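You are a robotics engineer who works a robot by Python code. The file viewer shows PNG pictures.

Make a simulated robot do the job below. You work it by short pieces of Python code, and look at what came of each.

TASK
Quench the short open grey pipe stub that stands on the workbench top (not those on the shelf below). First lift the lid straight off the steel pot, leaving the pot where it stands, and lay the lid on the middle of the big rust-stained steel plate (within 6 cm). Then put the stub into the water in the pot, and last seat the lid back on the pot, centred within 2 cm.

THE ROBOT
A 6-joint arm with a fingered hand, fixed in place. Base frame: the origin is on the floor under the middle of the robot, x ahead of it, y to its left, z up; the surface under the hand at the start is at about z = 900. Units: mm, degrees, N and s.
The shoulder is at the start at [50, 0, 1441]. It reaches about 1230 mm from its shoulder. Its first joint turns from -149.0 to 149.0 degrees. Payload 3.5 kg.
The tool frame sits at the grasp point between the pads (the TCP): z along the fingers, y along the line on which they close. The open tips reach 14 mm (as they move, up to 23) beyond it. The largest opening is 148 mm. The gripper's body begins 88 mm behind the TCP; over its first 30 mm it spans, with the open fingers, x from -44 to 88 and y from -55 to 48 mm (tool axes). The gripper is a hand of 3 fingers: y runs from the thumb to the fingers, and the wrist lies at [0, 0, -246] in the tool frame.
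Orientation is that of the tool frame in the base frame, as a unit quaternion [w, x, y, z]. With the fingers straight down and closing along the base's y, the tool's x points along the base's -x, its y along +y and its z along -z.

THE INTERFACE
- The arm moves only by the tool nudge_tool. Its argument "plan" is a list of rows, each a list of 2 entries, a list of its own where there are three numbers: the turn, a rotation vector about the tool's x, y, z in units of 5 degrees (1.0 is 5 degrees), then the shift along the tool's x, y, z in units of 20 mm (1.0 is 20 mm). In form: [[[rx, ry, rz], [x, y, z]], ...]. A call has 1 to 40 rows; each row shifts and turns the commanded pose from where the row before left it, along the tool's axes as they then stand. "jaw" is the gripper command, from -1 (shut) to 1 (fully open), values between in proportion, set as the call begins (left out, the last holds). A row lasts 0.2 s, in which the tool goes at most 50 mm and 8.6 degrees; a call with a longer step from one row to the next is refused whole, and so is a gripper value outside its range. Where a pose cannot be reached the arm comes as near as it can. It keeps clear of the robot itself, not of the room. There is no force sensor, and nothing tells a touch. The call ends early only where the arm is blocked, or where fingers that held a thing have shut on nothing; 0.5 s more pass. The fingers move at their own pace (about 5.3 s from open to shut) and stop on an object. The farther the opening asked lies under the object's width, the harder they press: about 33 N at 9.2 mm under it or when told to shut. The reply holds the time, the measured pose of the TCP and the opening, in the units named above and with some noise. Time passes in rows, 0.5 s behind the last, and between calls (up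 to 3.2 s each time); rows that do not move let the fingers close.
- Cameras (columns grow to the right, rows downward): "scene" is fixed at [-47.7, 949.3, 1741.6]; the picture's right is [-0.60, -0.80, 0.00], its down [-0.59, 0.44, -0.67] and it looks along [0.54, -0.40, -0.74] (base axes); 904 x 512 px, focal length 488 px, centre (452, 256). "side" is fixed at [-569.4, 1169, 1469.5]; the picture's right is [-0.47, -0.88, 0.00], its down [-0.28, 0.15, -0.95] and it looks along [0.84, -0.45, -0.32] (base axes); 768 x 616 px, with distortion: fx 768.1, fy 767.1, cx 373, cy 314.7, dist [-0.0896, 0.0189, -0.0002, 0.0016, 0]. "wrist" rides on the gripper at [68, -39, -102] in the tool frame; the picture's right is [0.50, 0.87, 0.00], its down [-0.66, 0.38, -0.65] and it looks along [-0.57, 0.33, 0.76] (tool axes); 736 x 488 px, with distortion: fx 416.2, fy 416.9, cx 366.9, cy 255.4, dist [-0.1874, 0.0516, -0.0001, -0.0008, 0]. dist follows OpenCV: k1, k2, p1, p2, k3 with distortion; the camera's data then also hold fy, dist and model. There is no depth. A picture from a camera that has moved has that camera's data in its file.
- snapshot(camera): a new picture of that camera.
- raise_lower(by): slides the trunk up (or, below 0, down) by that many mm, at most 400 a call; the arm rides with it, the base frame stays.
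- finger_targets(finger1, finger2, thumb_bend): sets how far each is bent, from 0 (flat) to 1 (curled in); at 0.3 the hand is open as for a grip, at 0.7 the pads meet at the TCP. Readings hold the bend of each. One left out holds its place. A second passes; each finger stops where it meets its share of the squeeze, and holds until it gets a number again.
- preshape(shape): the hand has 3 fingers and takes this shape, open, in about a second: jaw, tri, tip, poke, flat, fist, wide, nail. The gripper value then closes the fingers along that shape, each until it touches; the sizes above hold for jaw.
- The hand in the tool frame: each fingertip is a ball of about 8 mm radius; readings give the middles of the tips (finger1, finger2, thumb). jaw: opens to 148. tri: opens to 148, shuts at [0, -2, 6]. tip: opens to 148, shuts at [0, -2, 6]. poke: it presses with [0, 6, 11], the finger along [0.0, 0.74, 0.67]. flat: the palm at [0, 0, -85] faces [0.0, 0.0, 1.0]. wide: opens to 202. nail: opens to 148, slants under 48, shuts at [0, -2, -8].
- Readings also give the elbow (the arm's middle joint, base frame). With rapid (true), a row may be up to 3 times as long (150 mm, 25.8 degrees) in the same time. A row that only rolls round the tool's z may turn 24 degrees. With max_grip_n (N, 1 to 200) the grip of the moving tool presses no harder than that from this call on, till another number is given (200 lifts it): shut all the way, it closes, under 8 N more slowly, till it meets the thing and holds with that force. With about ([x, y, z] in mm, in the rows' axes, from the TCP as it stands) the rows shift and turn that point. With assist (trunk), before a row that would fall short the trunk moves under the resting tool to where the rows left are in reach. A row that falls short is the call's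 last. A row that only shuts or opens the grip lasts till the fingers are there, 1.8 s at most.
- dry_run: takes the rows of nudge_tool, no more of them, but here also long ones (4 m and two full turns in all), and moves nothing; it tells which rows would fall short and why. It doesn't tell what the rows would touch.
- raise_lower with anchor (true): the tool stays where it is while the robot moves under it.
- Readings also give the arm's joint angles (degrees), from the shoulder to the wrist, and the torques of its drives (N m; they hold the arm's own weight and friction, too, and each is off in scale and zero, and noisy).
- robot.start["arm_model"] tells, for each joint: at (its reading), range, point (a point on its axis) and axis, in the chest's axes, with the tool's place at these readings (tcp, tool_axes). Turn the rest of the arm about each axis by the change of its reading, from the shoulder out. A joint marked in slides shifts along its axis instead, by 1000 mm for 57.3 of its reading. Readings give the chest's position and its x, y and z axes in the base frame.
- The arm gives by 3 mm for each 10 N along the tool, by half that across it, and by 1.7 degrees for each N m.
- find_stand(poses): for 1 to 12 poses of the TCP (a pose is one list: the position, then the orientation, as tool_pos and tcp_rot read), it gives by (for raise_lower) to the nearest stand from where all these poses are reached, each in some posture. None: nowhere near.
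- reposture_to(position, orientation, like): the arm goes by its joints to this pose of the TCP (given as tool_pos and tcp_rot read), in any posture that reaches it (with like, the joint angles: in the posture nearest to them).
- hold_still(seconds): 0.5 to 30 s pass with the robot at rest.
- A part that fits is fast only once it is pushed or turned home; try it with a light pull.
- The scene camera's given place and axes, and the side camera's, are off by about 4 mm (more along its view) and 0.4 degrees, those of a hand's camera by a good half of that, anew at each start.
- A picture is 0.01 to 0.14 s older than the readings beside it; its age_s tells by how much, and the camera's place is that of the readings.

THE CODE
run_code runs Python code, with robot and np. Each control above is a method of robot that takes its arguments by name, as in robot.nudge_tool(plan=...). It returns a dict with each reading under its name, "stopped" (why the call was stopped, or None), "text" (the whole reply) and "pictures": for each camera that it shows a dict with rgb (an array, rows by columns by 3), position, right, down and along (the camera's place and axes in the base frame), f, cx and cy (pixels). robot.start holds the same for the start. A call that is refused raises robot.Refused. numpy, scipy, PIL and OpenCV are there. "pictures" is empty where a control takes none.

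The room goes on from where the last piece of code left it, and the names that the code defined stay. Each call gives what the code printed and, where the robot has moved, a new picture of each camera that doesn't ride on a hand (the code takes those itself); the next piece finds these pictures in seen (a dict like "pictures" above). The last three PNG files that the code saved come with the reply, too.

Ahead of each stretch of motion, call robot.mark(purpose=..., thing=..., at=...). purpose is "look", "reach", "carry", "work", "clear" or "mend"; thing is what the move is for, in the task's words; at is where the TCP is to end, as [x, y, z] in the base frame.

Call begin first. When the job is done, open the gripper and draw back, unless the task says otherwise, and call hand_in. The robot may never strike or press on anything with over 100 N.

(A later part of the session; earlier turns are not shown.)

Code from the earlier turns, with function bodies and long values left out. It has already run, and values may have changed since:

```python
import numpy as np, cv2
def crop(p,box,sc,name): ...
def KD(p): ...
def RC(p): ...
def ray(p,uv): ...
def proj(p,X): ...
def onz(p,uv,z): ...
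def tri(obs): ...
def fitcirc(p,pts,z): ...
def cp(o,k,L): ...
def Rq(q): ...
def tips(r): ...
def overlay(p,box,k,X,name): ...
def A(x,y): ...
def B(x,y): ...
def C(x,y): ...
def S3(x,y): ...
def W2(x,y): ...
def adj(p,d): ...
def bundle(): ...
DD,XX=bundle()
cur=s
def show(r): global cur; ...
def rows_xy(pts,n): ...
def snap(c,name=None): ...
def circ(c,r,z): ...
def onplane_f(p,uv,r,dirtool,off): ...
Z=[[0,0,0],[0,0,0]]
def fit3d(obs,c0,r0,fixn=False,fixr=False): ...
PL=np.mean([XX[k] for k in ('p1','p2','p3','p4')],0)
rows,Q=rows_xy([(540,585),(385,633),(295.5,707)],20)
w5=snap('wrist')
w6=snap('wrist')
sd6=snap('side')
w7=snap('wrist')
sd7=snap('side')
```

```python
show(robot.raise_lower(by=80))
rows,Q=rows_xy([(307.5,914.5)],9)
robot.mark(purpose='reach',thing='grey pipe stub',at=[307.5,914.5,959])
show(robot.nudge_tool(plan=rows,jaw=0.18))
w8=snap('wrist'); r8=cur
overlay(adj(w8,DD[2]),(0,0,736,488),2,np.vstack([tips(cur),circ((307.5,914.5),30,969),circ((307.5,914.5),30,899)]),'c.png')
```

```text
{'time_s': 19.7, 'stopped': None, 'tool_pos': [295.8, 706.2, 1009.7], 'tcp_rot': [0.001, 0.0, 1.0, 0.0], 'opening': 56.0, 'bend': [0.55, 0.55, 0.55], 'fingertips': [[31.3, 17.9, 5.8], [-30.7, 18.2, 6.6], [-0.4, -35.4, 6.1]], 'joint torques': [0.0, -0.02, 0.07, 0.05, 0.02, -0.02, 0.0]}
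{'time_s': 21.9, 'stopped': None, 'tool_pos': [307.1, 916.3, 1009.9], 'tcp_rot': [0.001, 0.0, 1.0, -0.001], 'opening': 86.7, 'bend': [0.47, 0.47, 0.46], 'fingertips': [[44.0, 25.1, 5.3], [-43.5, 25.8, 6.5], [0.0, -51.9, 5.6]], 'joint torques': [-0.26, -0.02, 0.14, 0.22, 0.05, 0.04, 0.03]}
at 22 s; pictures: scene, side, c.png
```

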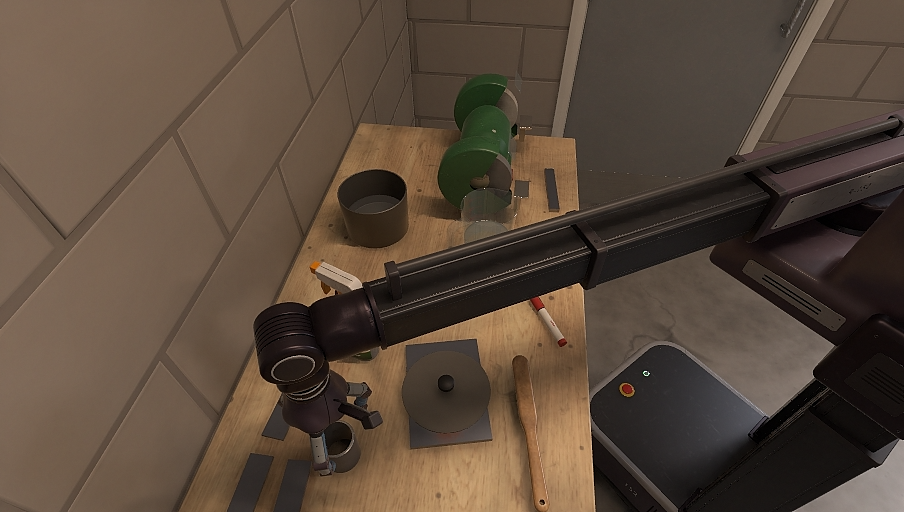

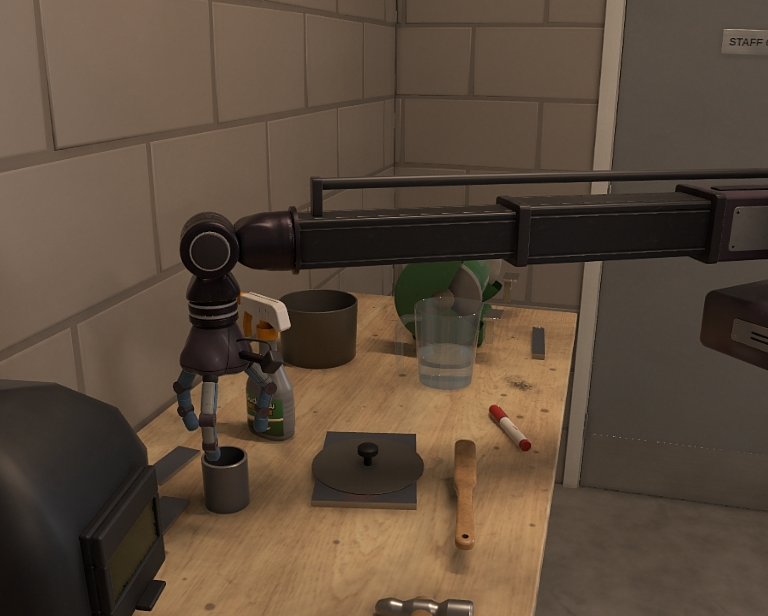

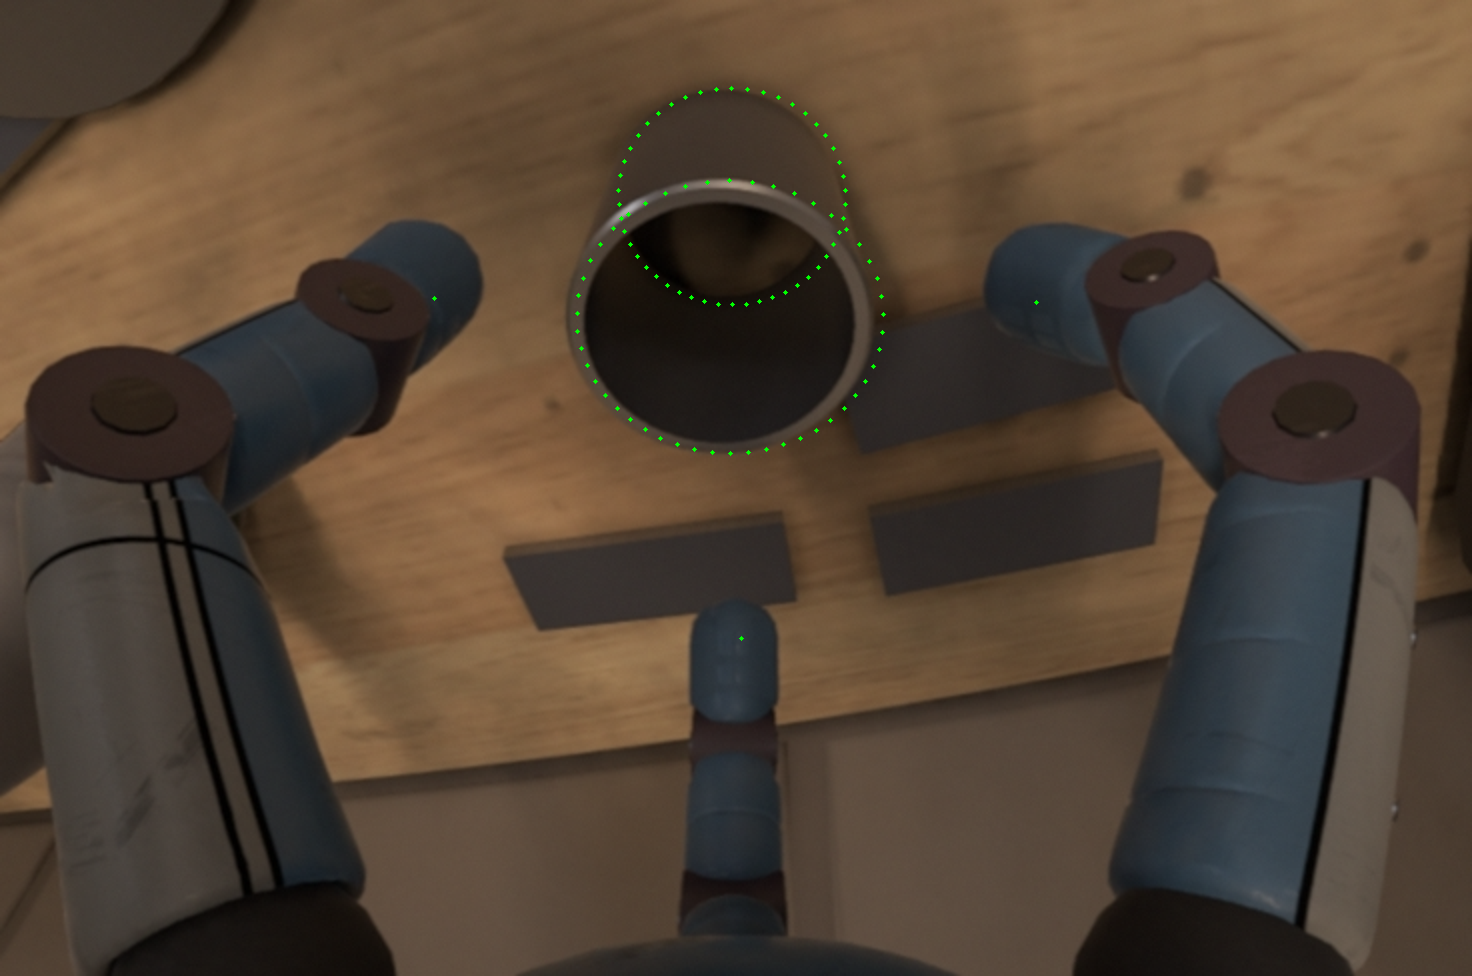

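```python
S8=[W2(*a) for a in [(566,320),(590,240),(650,192),(720,178),(800,196),(855,250),(872,325),(840,405),(780,445),(720,455),(640,435),(585,385)]]
print(fit3d([(adj(w8,DD[2]),S8)],(308,914,969),30,fixn=True,fixr=True))
show(robot.raise_lower(by=962-cur['tool_pos'][2]))
w9=snap('wrist'); r9=cur
overlay(adj(w9,DD[2]),(0,0,736,488),2,np.vstack([tips(cur),circ(cur['tool_pos'],30,969),circ(cur['tool_pos'],30,899)]),'c.png')
```

```text
(array([307.5, 912.1, 971. ]), array([ 0., -0.]), np.float64(30.0), np.float64(0.5))
{'time_s': 23.0, 'stopped': None, 'tool_pos': [307.8, 917.2, 961.9], 'tcp_rot': [0.001, 0.0, 1.0, 0.0], 'opening': 86.7, 'bend': [0.47, 0.47, 0.46], 'fingertips': [[44.0, 25.1, 5.3], [-43.5, 25.8, 6.5], [0.0, -51.9, 5.6]], 'joint torques': [-0.08, -0.02, 0.12, 0.18, 0.02, -0.06, 0.0]}
at 23 s; pictures: scene, side, c.png
```

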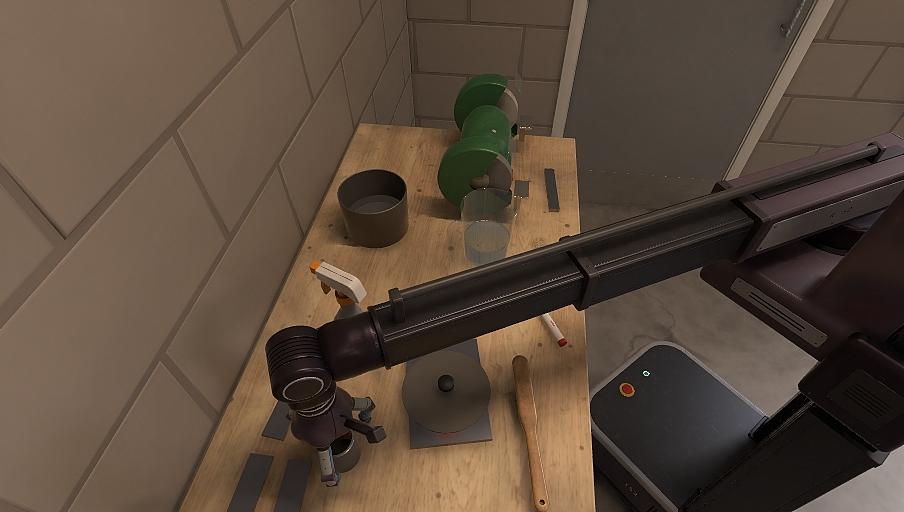

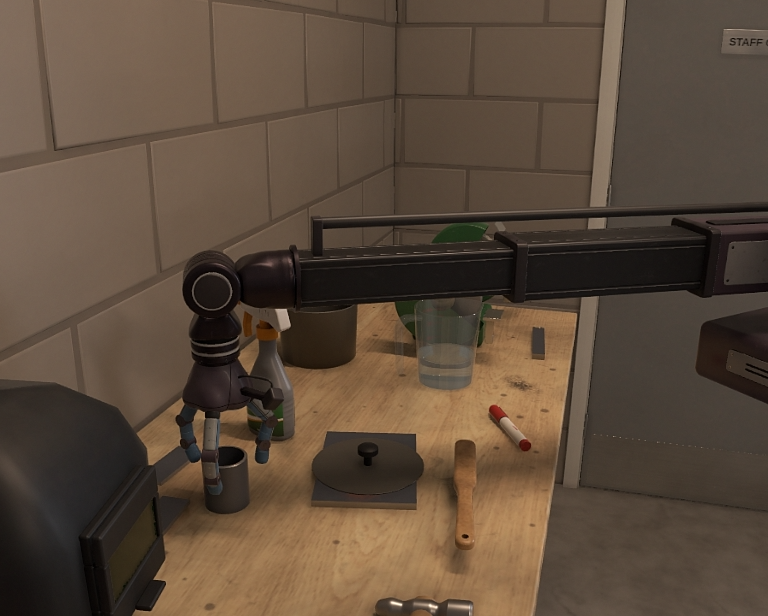

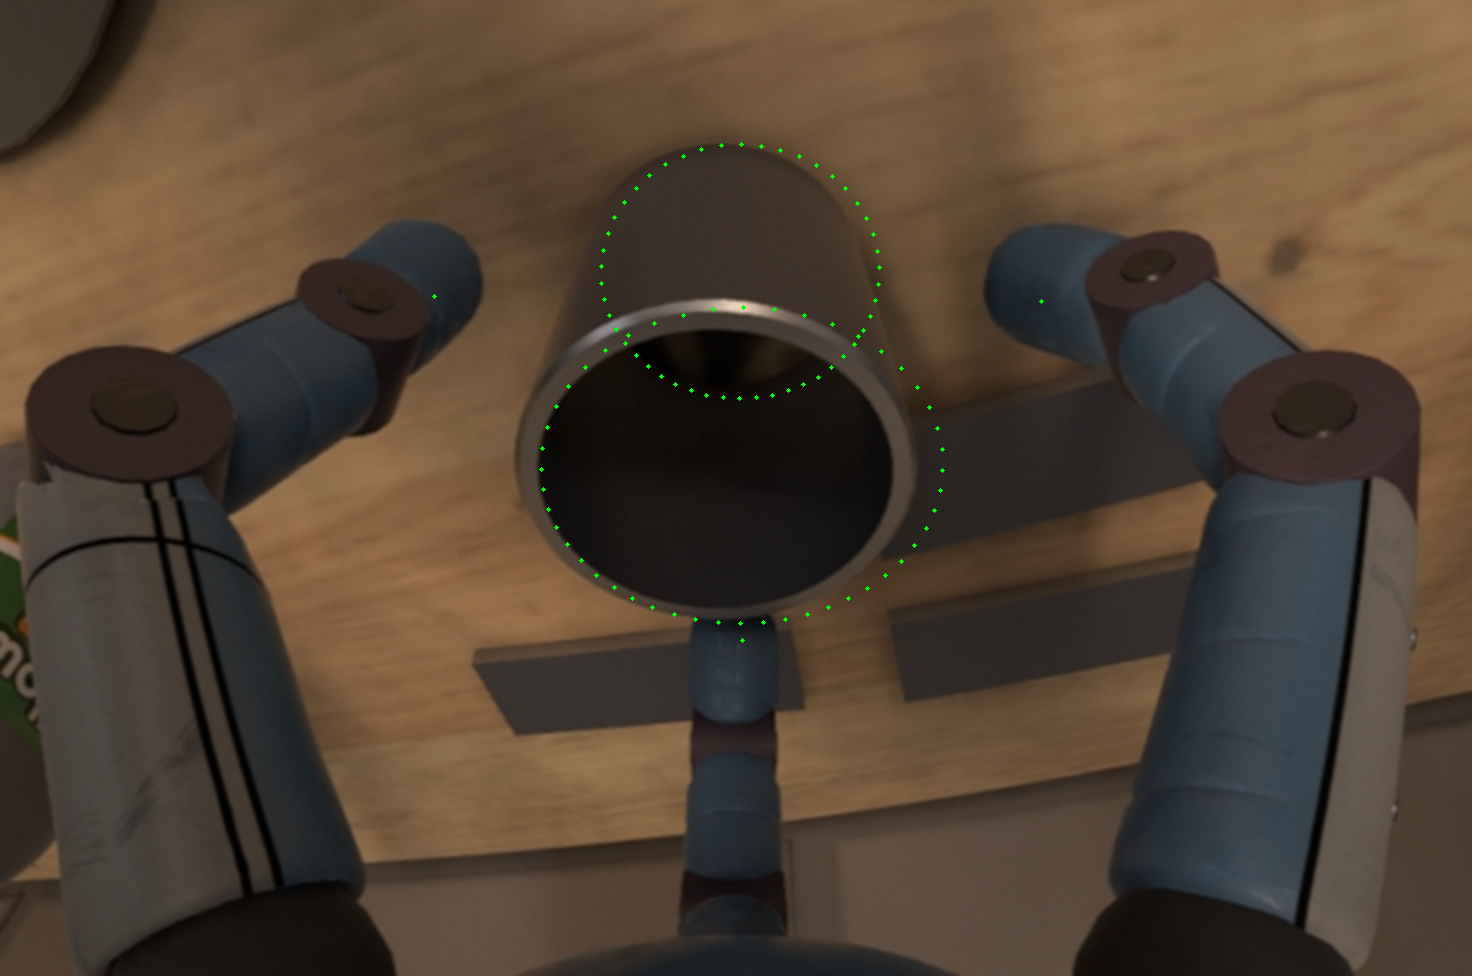

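```python
robot.mark(purpose='reach',thing='grey pipe stub',at=[308,913.5,962])
show(robot.nudge_tool(plan=[[[0,0,0],[0,-3.3/20,0]],Z,Z,Z,Z,Z,Z],jaw=-1,max_grip_n=22))
w10=snap('wrist'); r10=cur
overlay(adj(w10,DD[2]),(0,0,736,488),2,np.vstack([tips(cur),circ(cur['tool_pos'],30,969),circ(cur['tool_pos'],30,899)]),'c.png')
p=snap('side'); overlay(adj(p,DD[1]),(160,380,300,520),7,tips(cur),'b.png')
```

```text
{'time_s': 25.0, 'stopped': None, 'tool_pos': [306.4, 912.1, 962.7], 'tcp_rot': [0.001, 0.0, 1.0, 0.0], 'opening': 54.0, 'bend': [0.56, 0.54, 0.56], 'fingertips': [[28.6, 15.6, 5.1], [-32.0, 19.6, 7.0], [0.3, -33.3, 5.3]], 'joint torques': [0.1, -0.02, 0.09, 0.12, 0.04, -0.06, -0.01]}
at 25 s; pictures: scene, side, c.png, b.png
```

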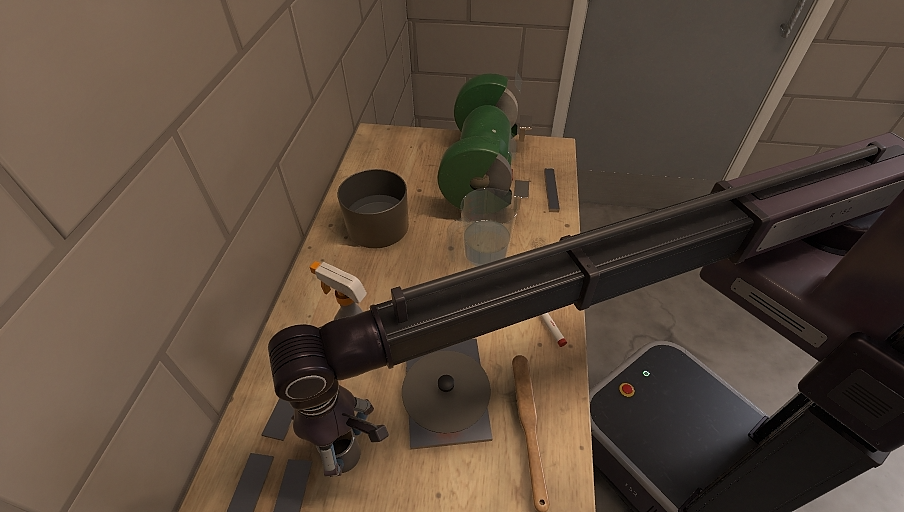

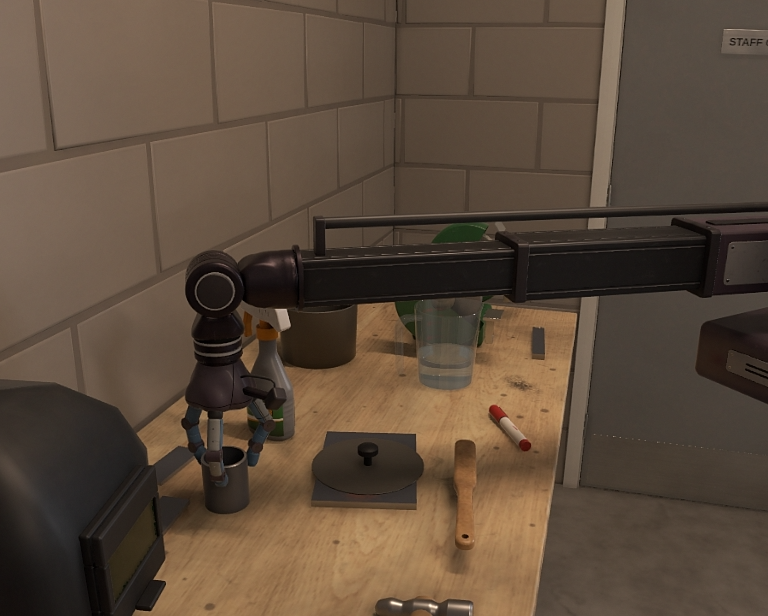

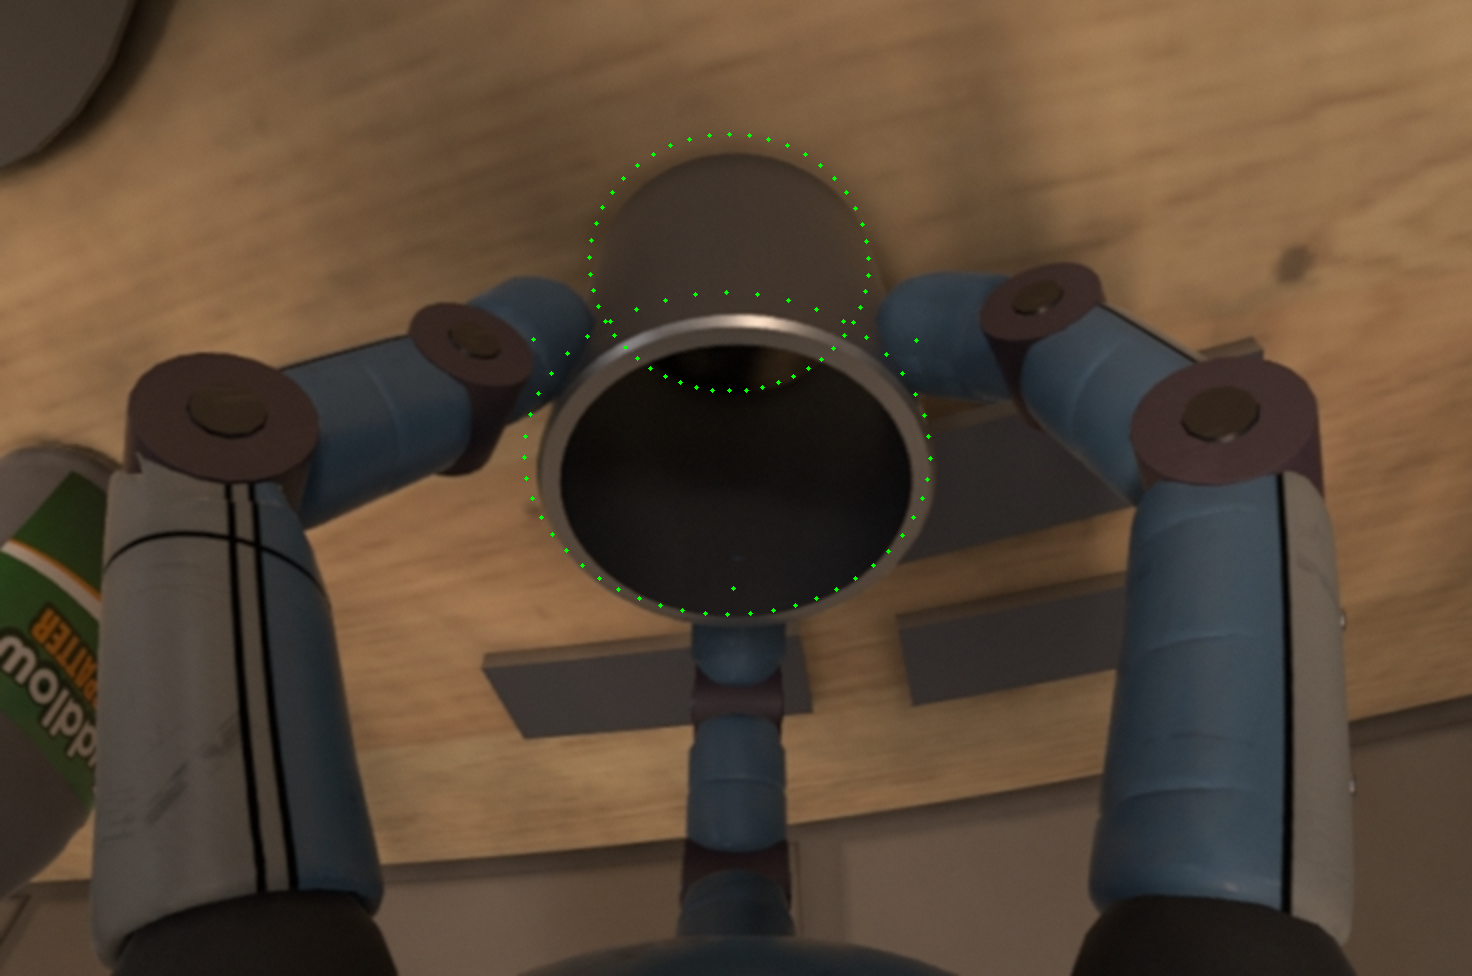

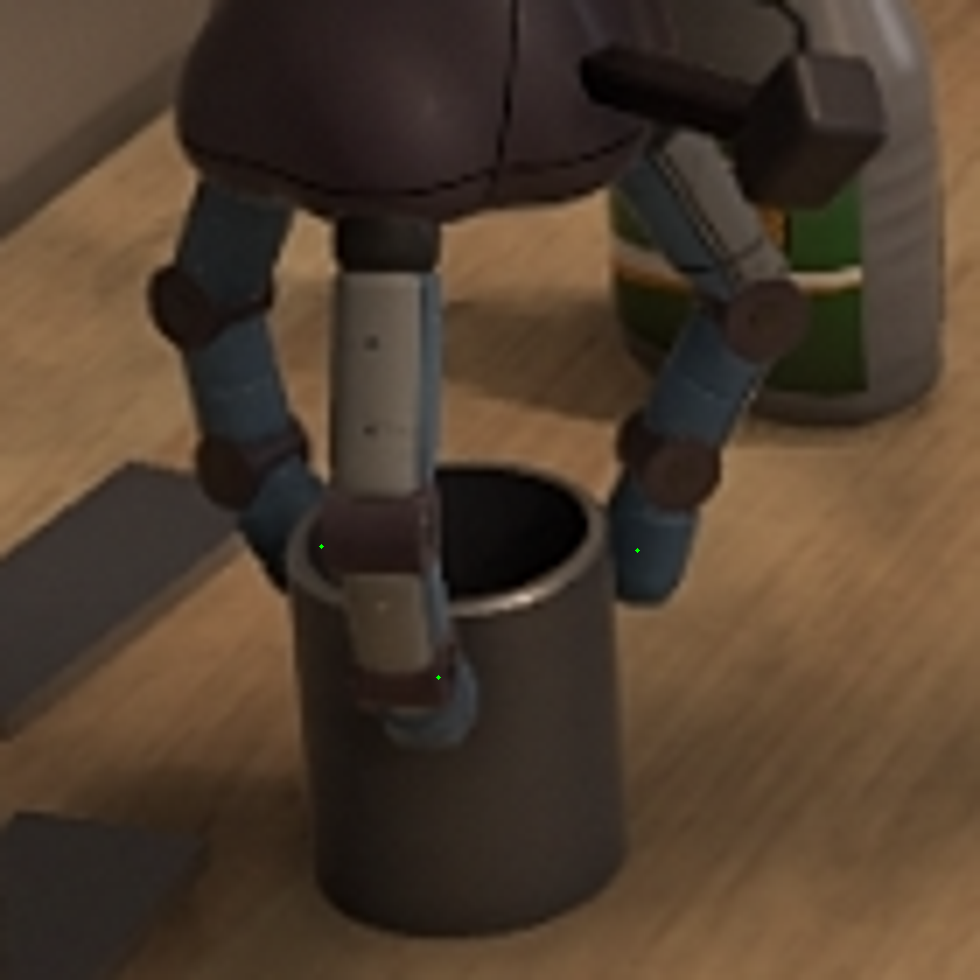

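```python
robot.mark(purpose='carry',thing='grey pipe stub',at=[740,581,965])
show(robot.raise_lower(by=155))
w11=snap('wrist'); r11=cur
z=cur['tool_pos'][2]
overlay(adj(w11,DD[2]),(0,0,736,488),2,np.vstack([tips(cur),circ(cur['tool_pos'],30,z+6.5),circ(cur['tool_pos'],30,z-63.5)]),'c.png')
rows,Q=rows_xy([(312,775),(400,650),(560,597),(740,580.8)],25)
print('clear of spray',np.linalg.norm(Q-[436,770],axis=1).min(), 'max step',np.linalg.norm(np.diff(Q,axis=0),axis=1).max())
```

```text
{'time_s': 27.5, 'stopped': None, 'tool_pos': [307.1, 912.8, 1117.2], 'tcp_rot': [0.001, 0.0, 1.0, 0.0], 'opening': 53.9, 'bend': [0.57, 0.54, 0.56], 'fingertips': [[28.9, 17.6, 4.8], [-33.6, 17.6, 6.5], [0.3, -33.3, 5.3]], 'joint torques': [0.0, -0.02, -0.42, -0.36, 0.02, -0.04, -0.01]}
clear of spray 111.64135373588822 max step 40.26788002684859
at 28 s; pictures: scene, side, c.png
```

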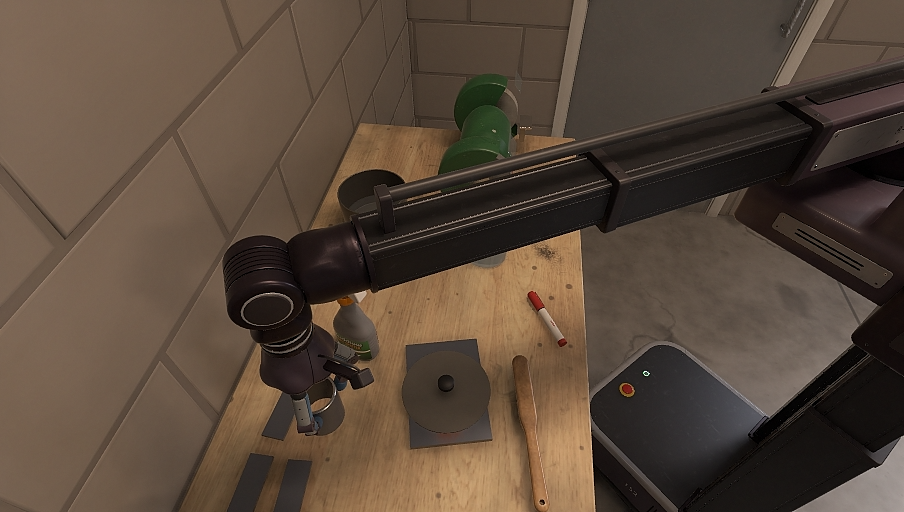

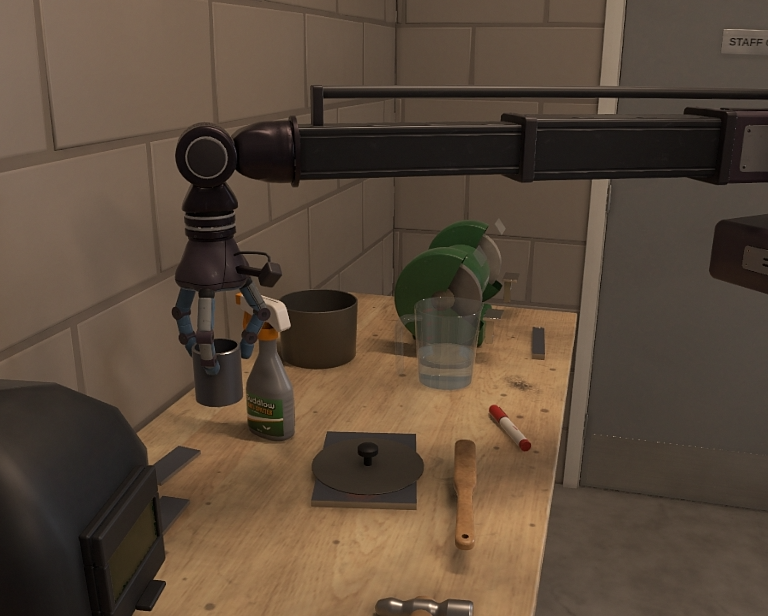

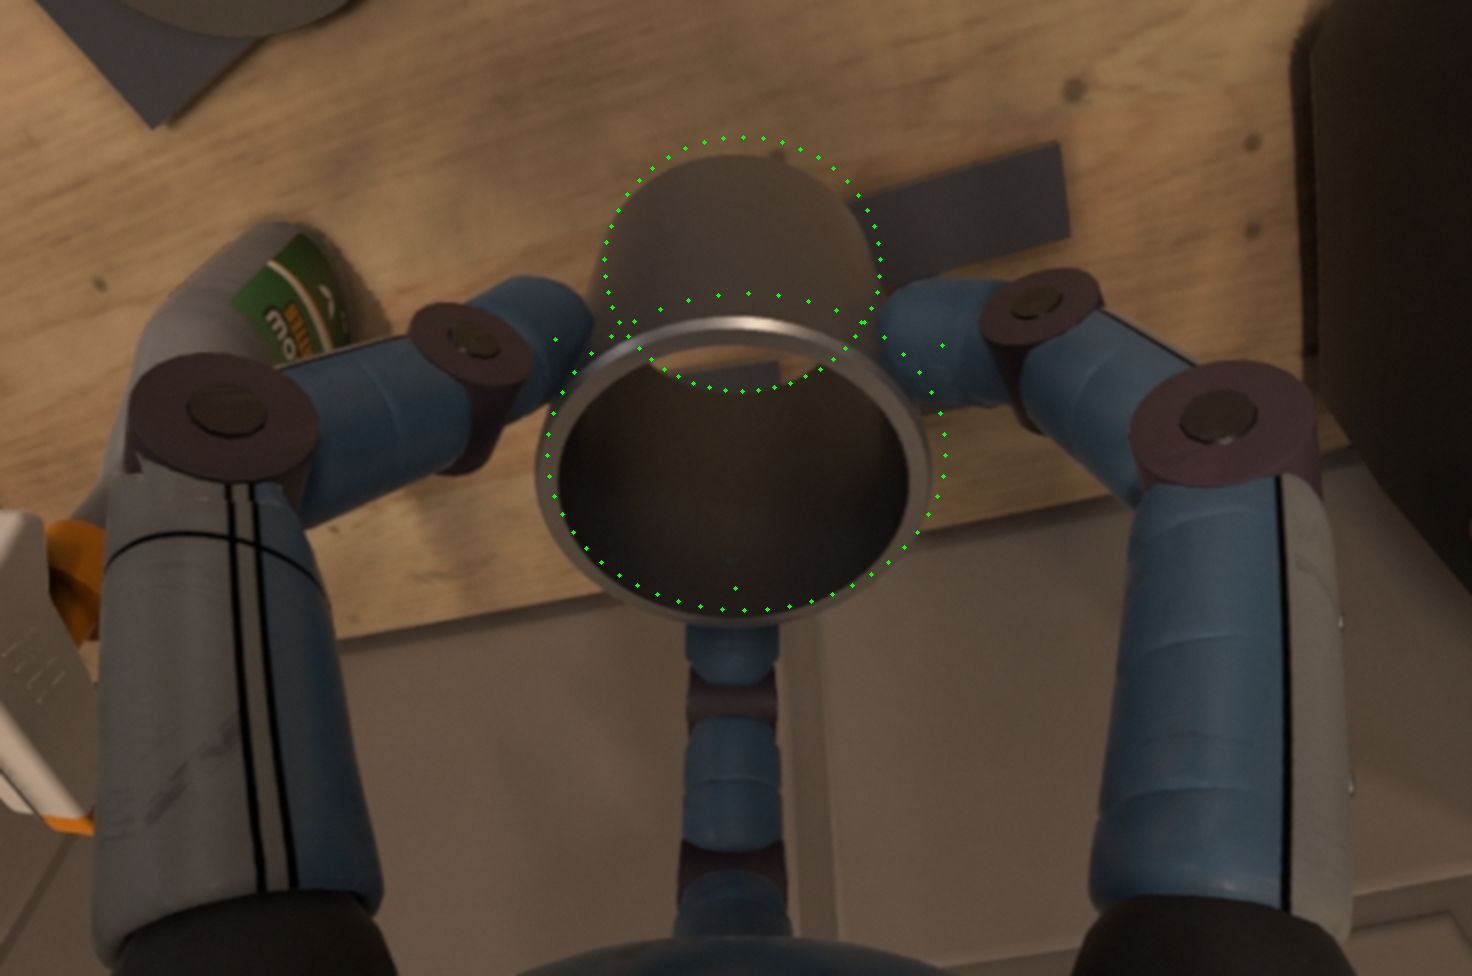

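```python
rows,Q=rows_xy([(303,770),(395,642),(560,597),(740,580.8)],26)
print('clear of spray',np.linalg.norm(Q-[436,770],axis=1).min(), 'max step',np.linalg.norm(np.diff(Q,axis=0),axis=1).max())
robot.mark(purpose='carry',thing='grey pipe stub',at=[740,581,965])
show(robot.nudge_tool(plan=rows))
w12=snap('wrist'); r12=cur
overlay(adj(w12,DD[2]),(0,0,736,488),2,np.vstack([tips(cur),circ(cur['tool_pos'],77.7,1015)]),'c.png')
print([ (lambda r:(r['tool_pos'],r['pictures']['wrist']['position']))(robot.snapshot(camera='wrist')) for i in range(4)])
```

```text
clear of spray 122.85028149076561 max step 39.65846666877174
{'time_s': 33.6, 'stopped': None, 'tool_pos': [739.1, 581.9, 1117.6], 'tcp_rot': [0.001, 0.0, 1.0, 0.0], 'opening': 53.9, 'bend': [0.57, 0.54, 0.56], 'fingertips': [[28.0, 15.7, 4.9], [-32.4, 17.7, 6.0], [0.3, -33.3, 5.3]], 'joint torques': [0.08, -0.01, -0.48, -0.69, 0.0, -0.03, 0.0]}
Traceback (most recent call last):
  File "code21", line 8, in <module>
    print([ (lambda r:(r['tool_pos'],r['pictures']['wrist']['position']))(robot.snapshot(camera='wrist')) for i in range(4)])
            ~~~~~~~~~~~~~~~~~~~~~~~~~~~~~~~~~~~~~~~~~~~~~~~~~~~~~~~~~~~~~^^^^^^^^^^^^^^^^^^^^^^^^^^^^^^^^
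  File "code21", line 8, in <lambda>
    print([ (lambda r:(r['tool_pos'],r['pictures']['wrist']['position']))(robot.snapshot(camera='wrist')) for i in range(4)])
                       ~^^^^^^^^^^^^
KeyError: 'tool_pos'
at 34 s; pictures: scene, side, c.png
```

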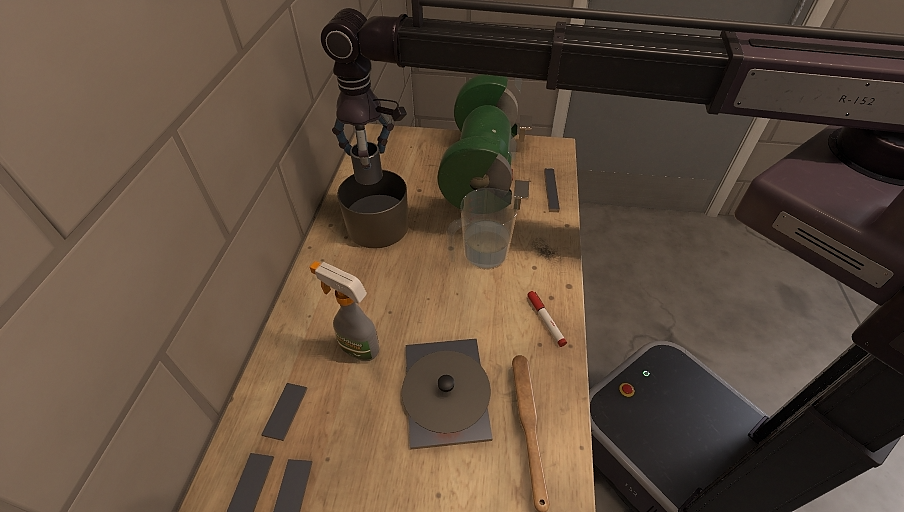

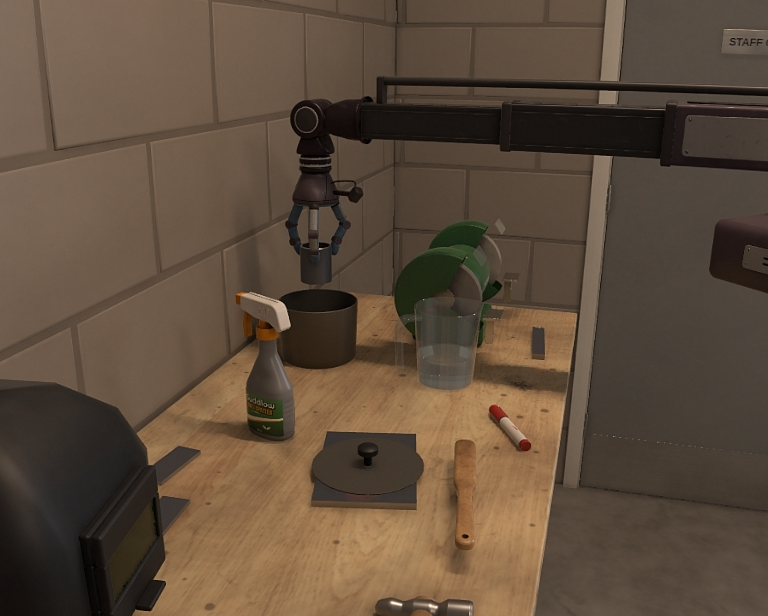

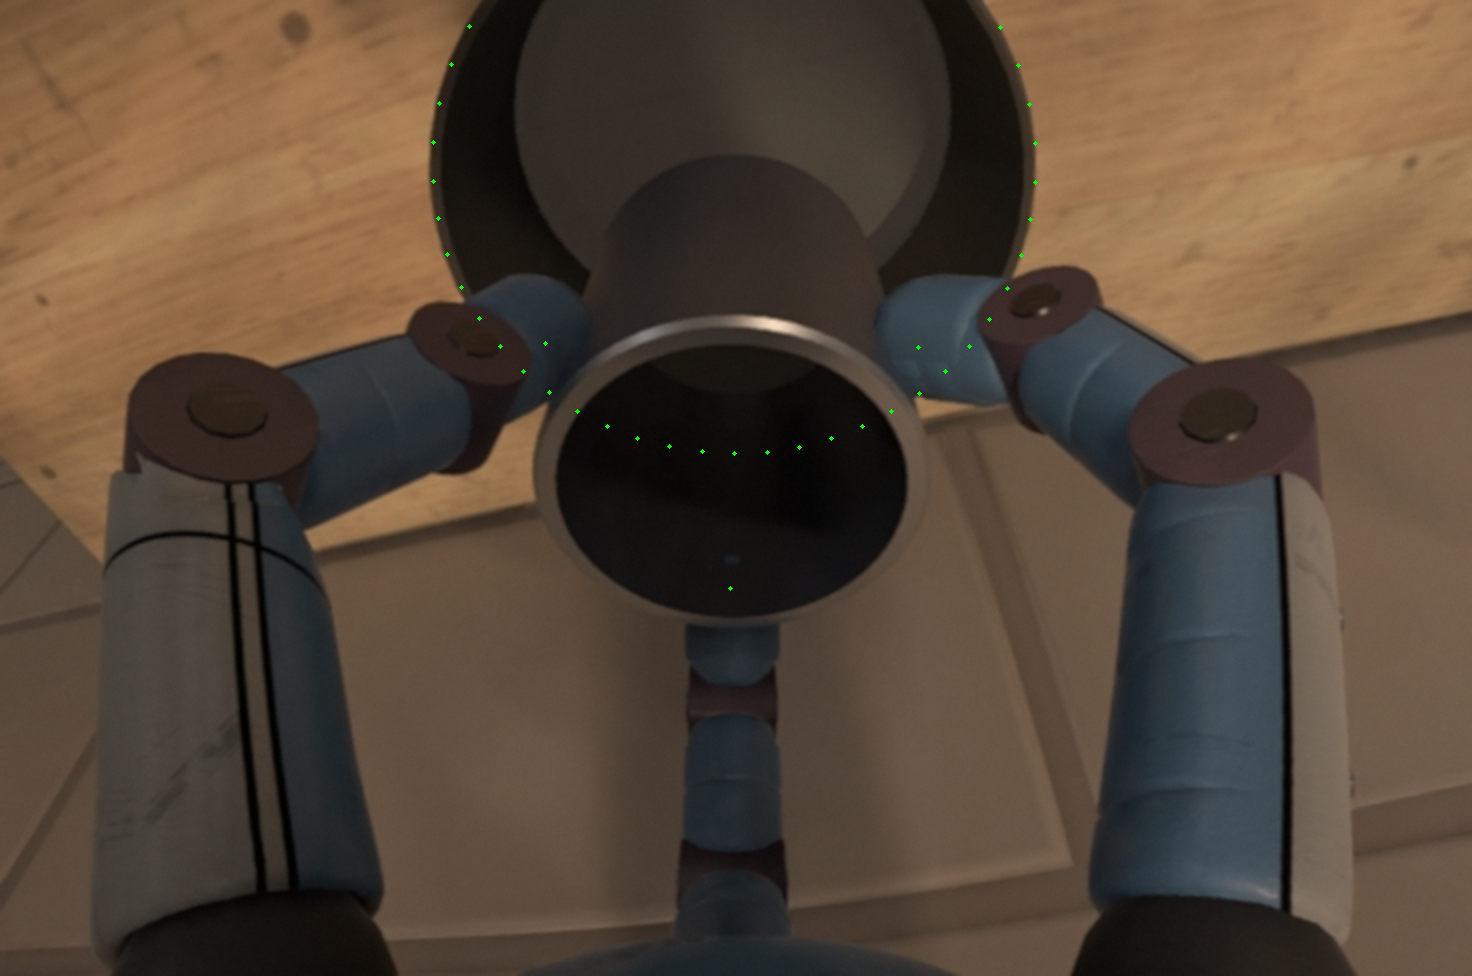

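```python
robot.mark(purpose='carry',thing='grey pipe stub',at=[740,581,965.5])
show(robot.raise_lower(by=965.5-cur['tool_pos'][2]))
w13=snap('wrist'); r13=cur
overlay(adj(w13,DD[2]),(0,0,736,488),2,np.vstack([tips(cur),circ(cur['tool_pos'],77.7,1015)]),'c.png')
p=snap('side'); overlay(adj(p,DD[1]),(265,240,385,380),7,circ((739.2,581.5),77.7,1015)[::2],'b.png')
p=snap('scene'); overlay(adj(p,DD[0]),(320,130,430,260),7,circ((739.2,581.5),77.7,1015)[::2],'a.png')
```

```text
{'time_s': 35.9, 'stopped': None, 'tool_pos': [740.1, 580.4, 966.5], 'tcp_rot': [0.001, 0.0, 1.0, -0.001], 'opening': 54.2, 'bend': [0.57, 0.54, 0.56], 'fingertips': [[28.0, 15.7, 4.9], [-32.4, 17.7, 6.0], [0.3, -33.3, 5.3]], 'joint torques': [0.33, -0.02, 0.06, -0.01, -0.11, -0.05, -0.01]}
at 36 s; pictures: scene, side, c.png, b.png, a.png
```

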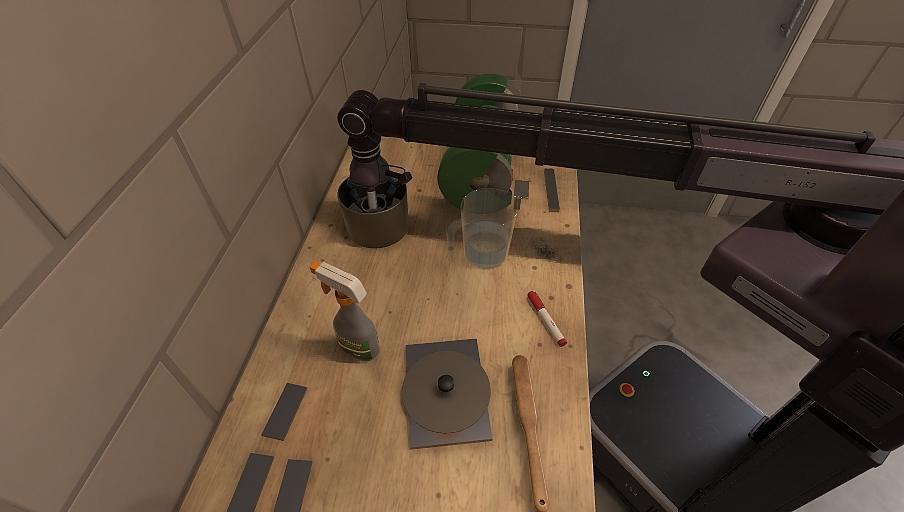

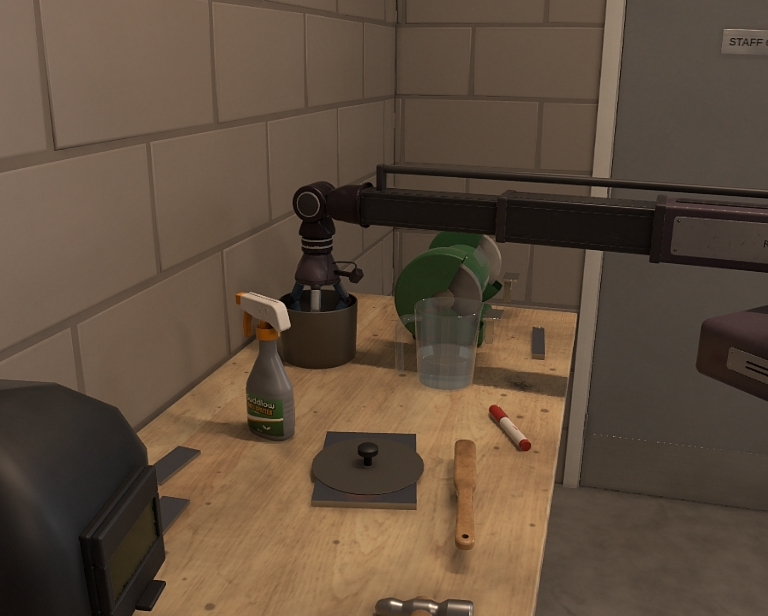

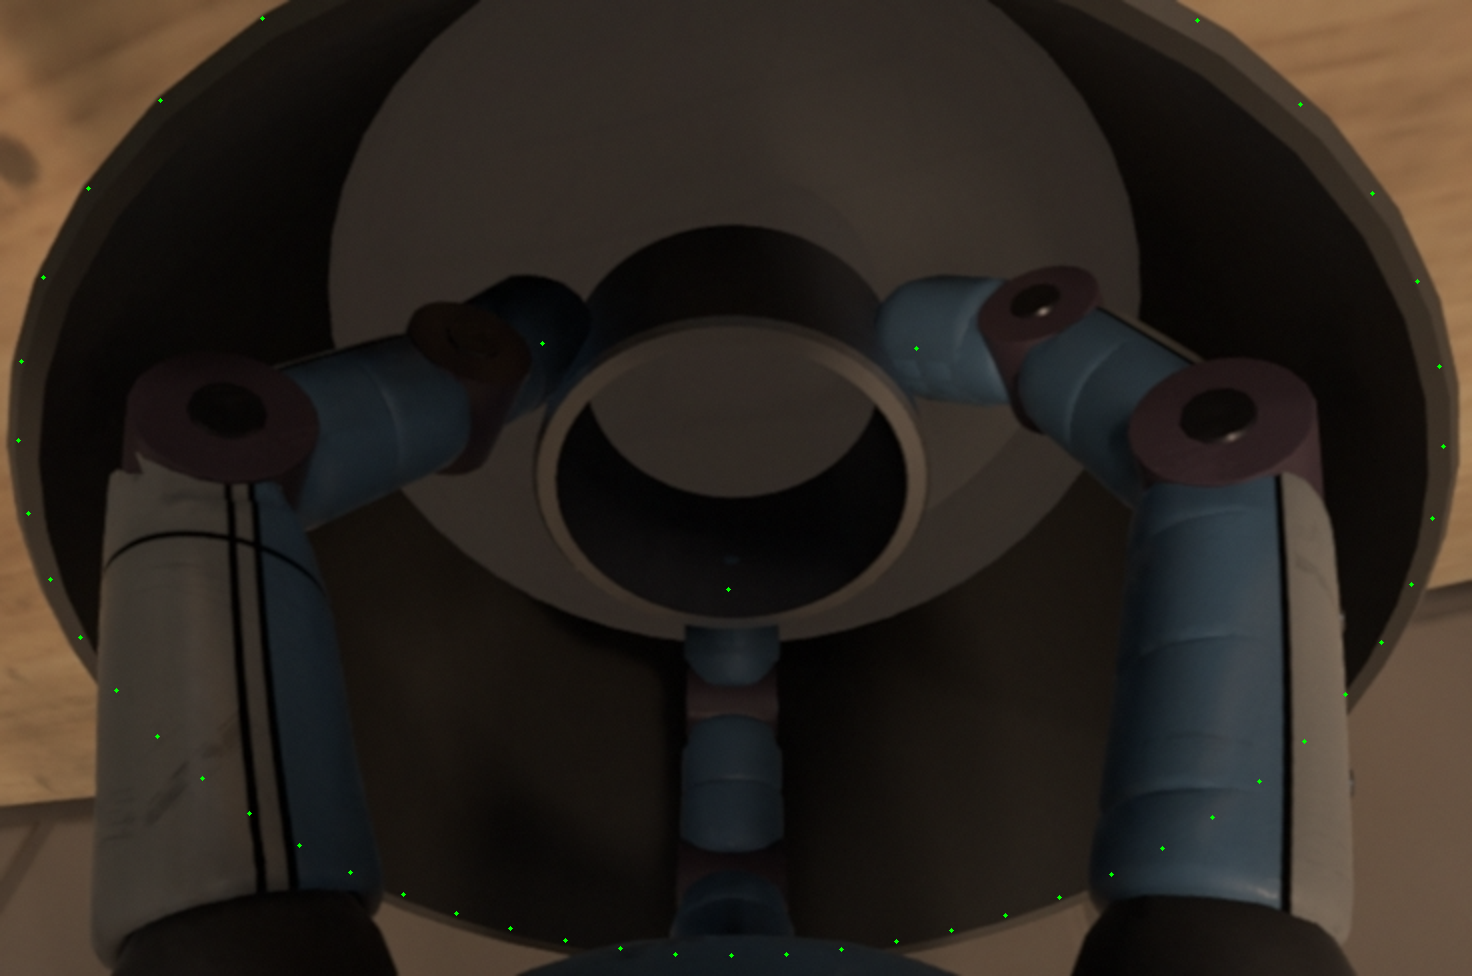

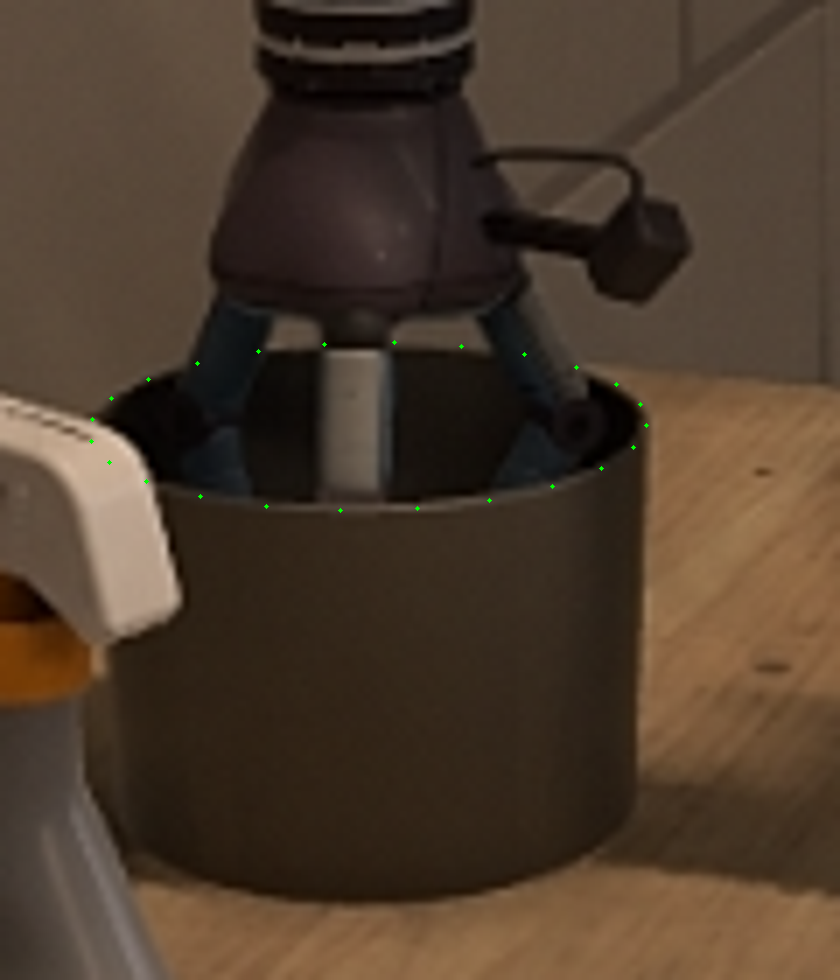

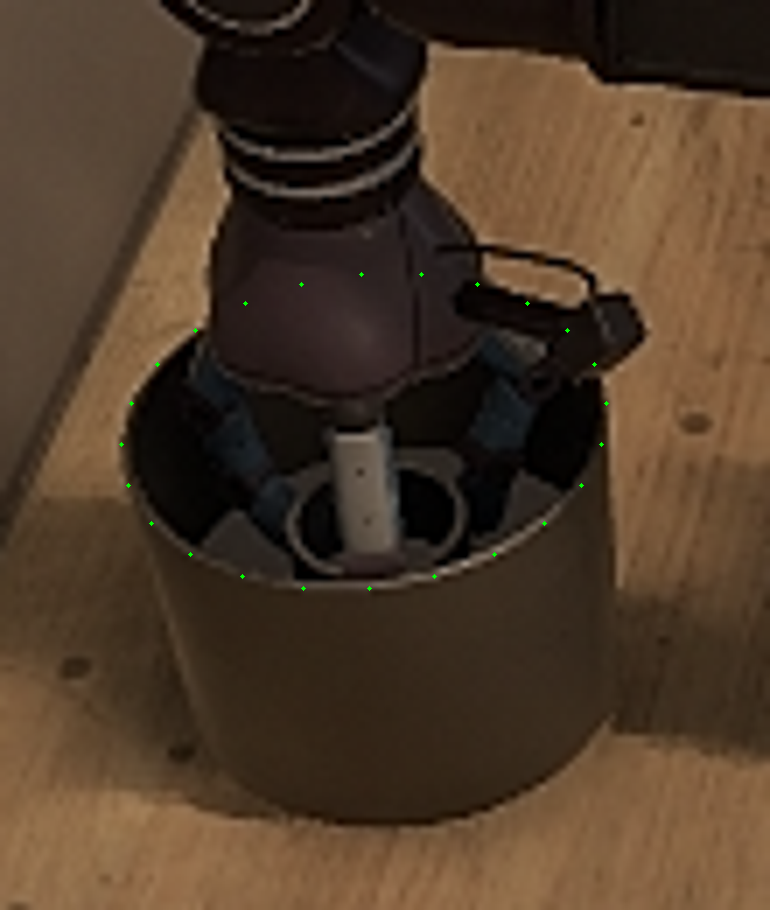

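```python
robot.mark(purpose='clear',thing='grey pipe stub',at=[740,581,1070])
show(robot.nudge_tool(plan=[Z],jaw=-0.07))
w14=snap('wrist'); r14=cur
overlay(adj(w14,DD[2]),(0,0,736,488),2,tips(cur),'c.png')
# lid on the plate, from pictures already taken
L7=[W2(*a) for a in [(384,0),(322,85),(292,170),(282,260),(290,345),(380,520),(480,603),(600,655),(680,671),(790,673),(900,650),(1000,607),(1080,547),(1205,330),(1210,240),(1185,120),(1110,0)]]
print(fit3d([(adj(w7,DD[2]),L7)],(294,707,911),81,fixn=True,fixr=True))
```

```text
{'time_s': 37.4, 'stopped': None, 'tool_pos': [739.7, 581.1, 964.8], 'tcp_rot': [0.001, 0.0, 1.0, -0.001], 'opening': 68.6, 'bend': [0.52, 0.51, 0.51], 'fingertips': [[36.8, 20.3, 6.5], [-37.4, 21.5, 6.0], [0.2, -42.6, 5.7]], 'joint torques': [0.54, -0.02, -0.75, -1.16, -0.25, -0.24, 0.03]}
(array([294.1, 706.6, 911.3]), array([-0.,  0.]), np.float64(81.0), np.float64(0.3))
at 37 s; pictures: scene, side, c.png
```

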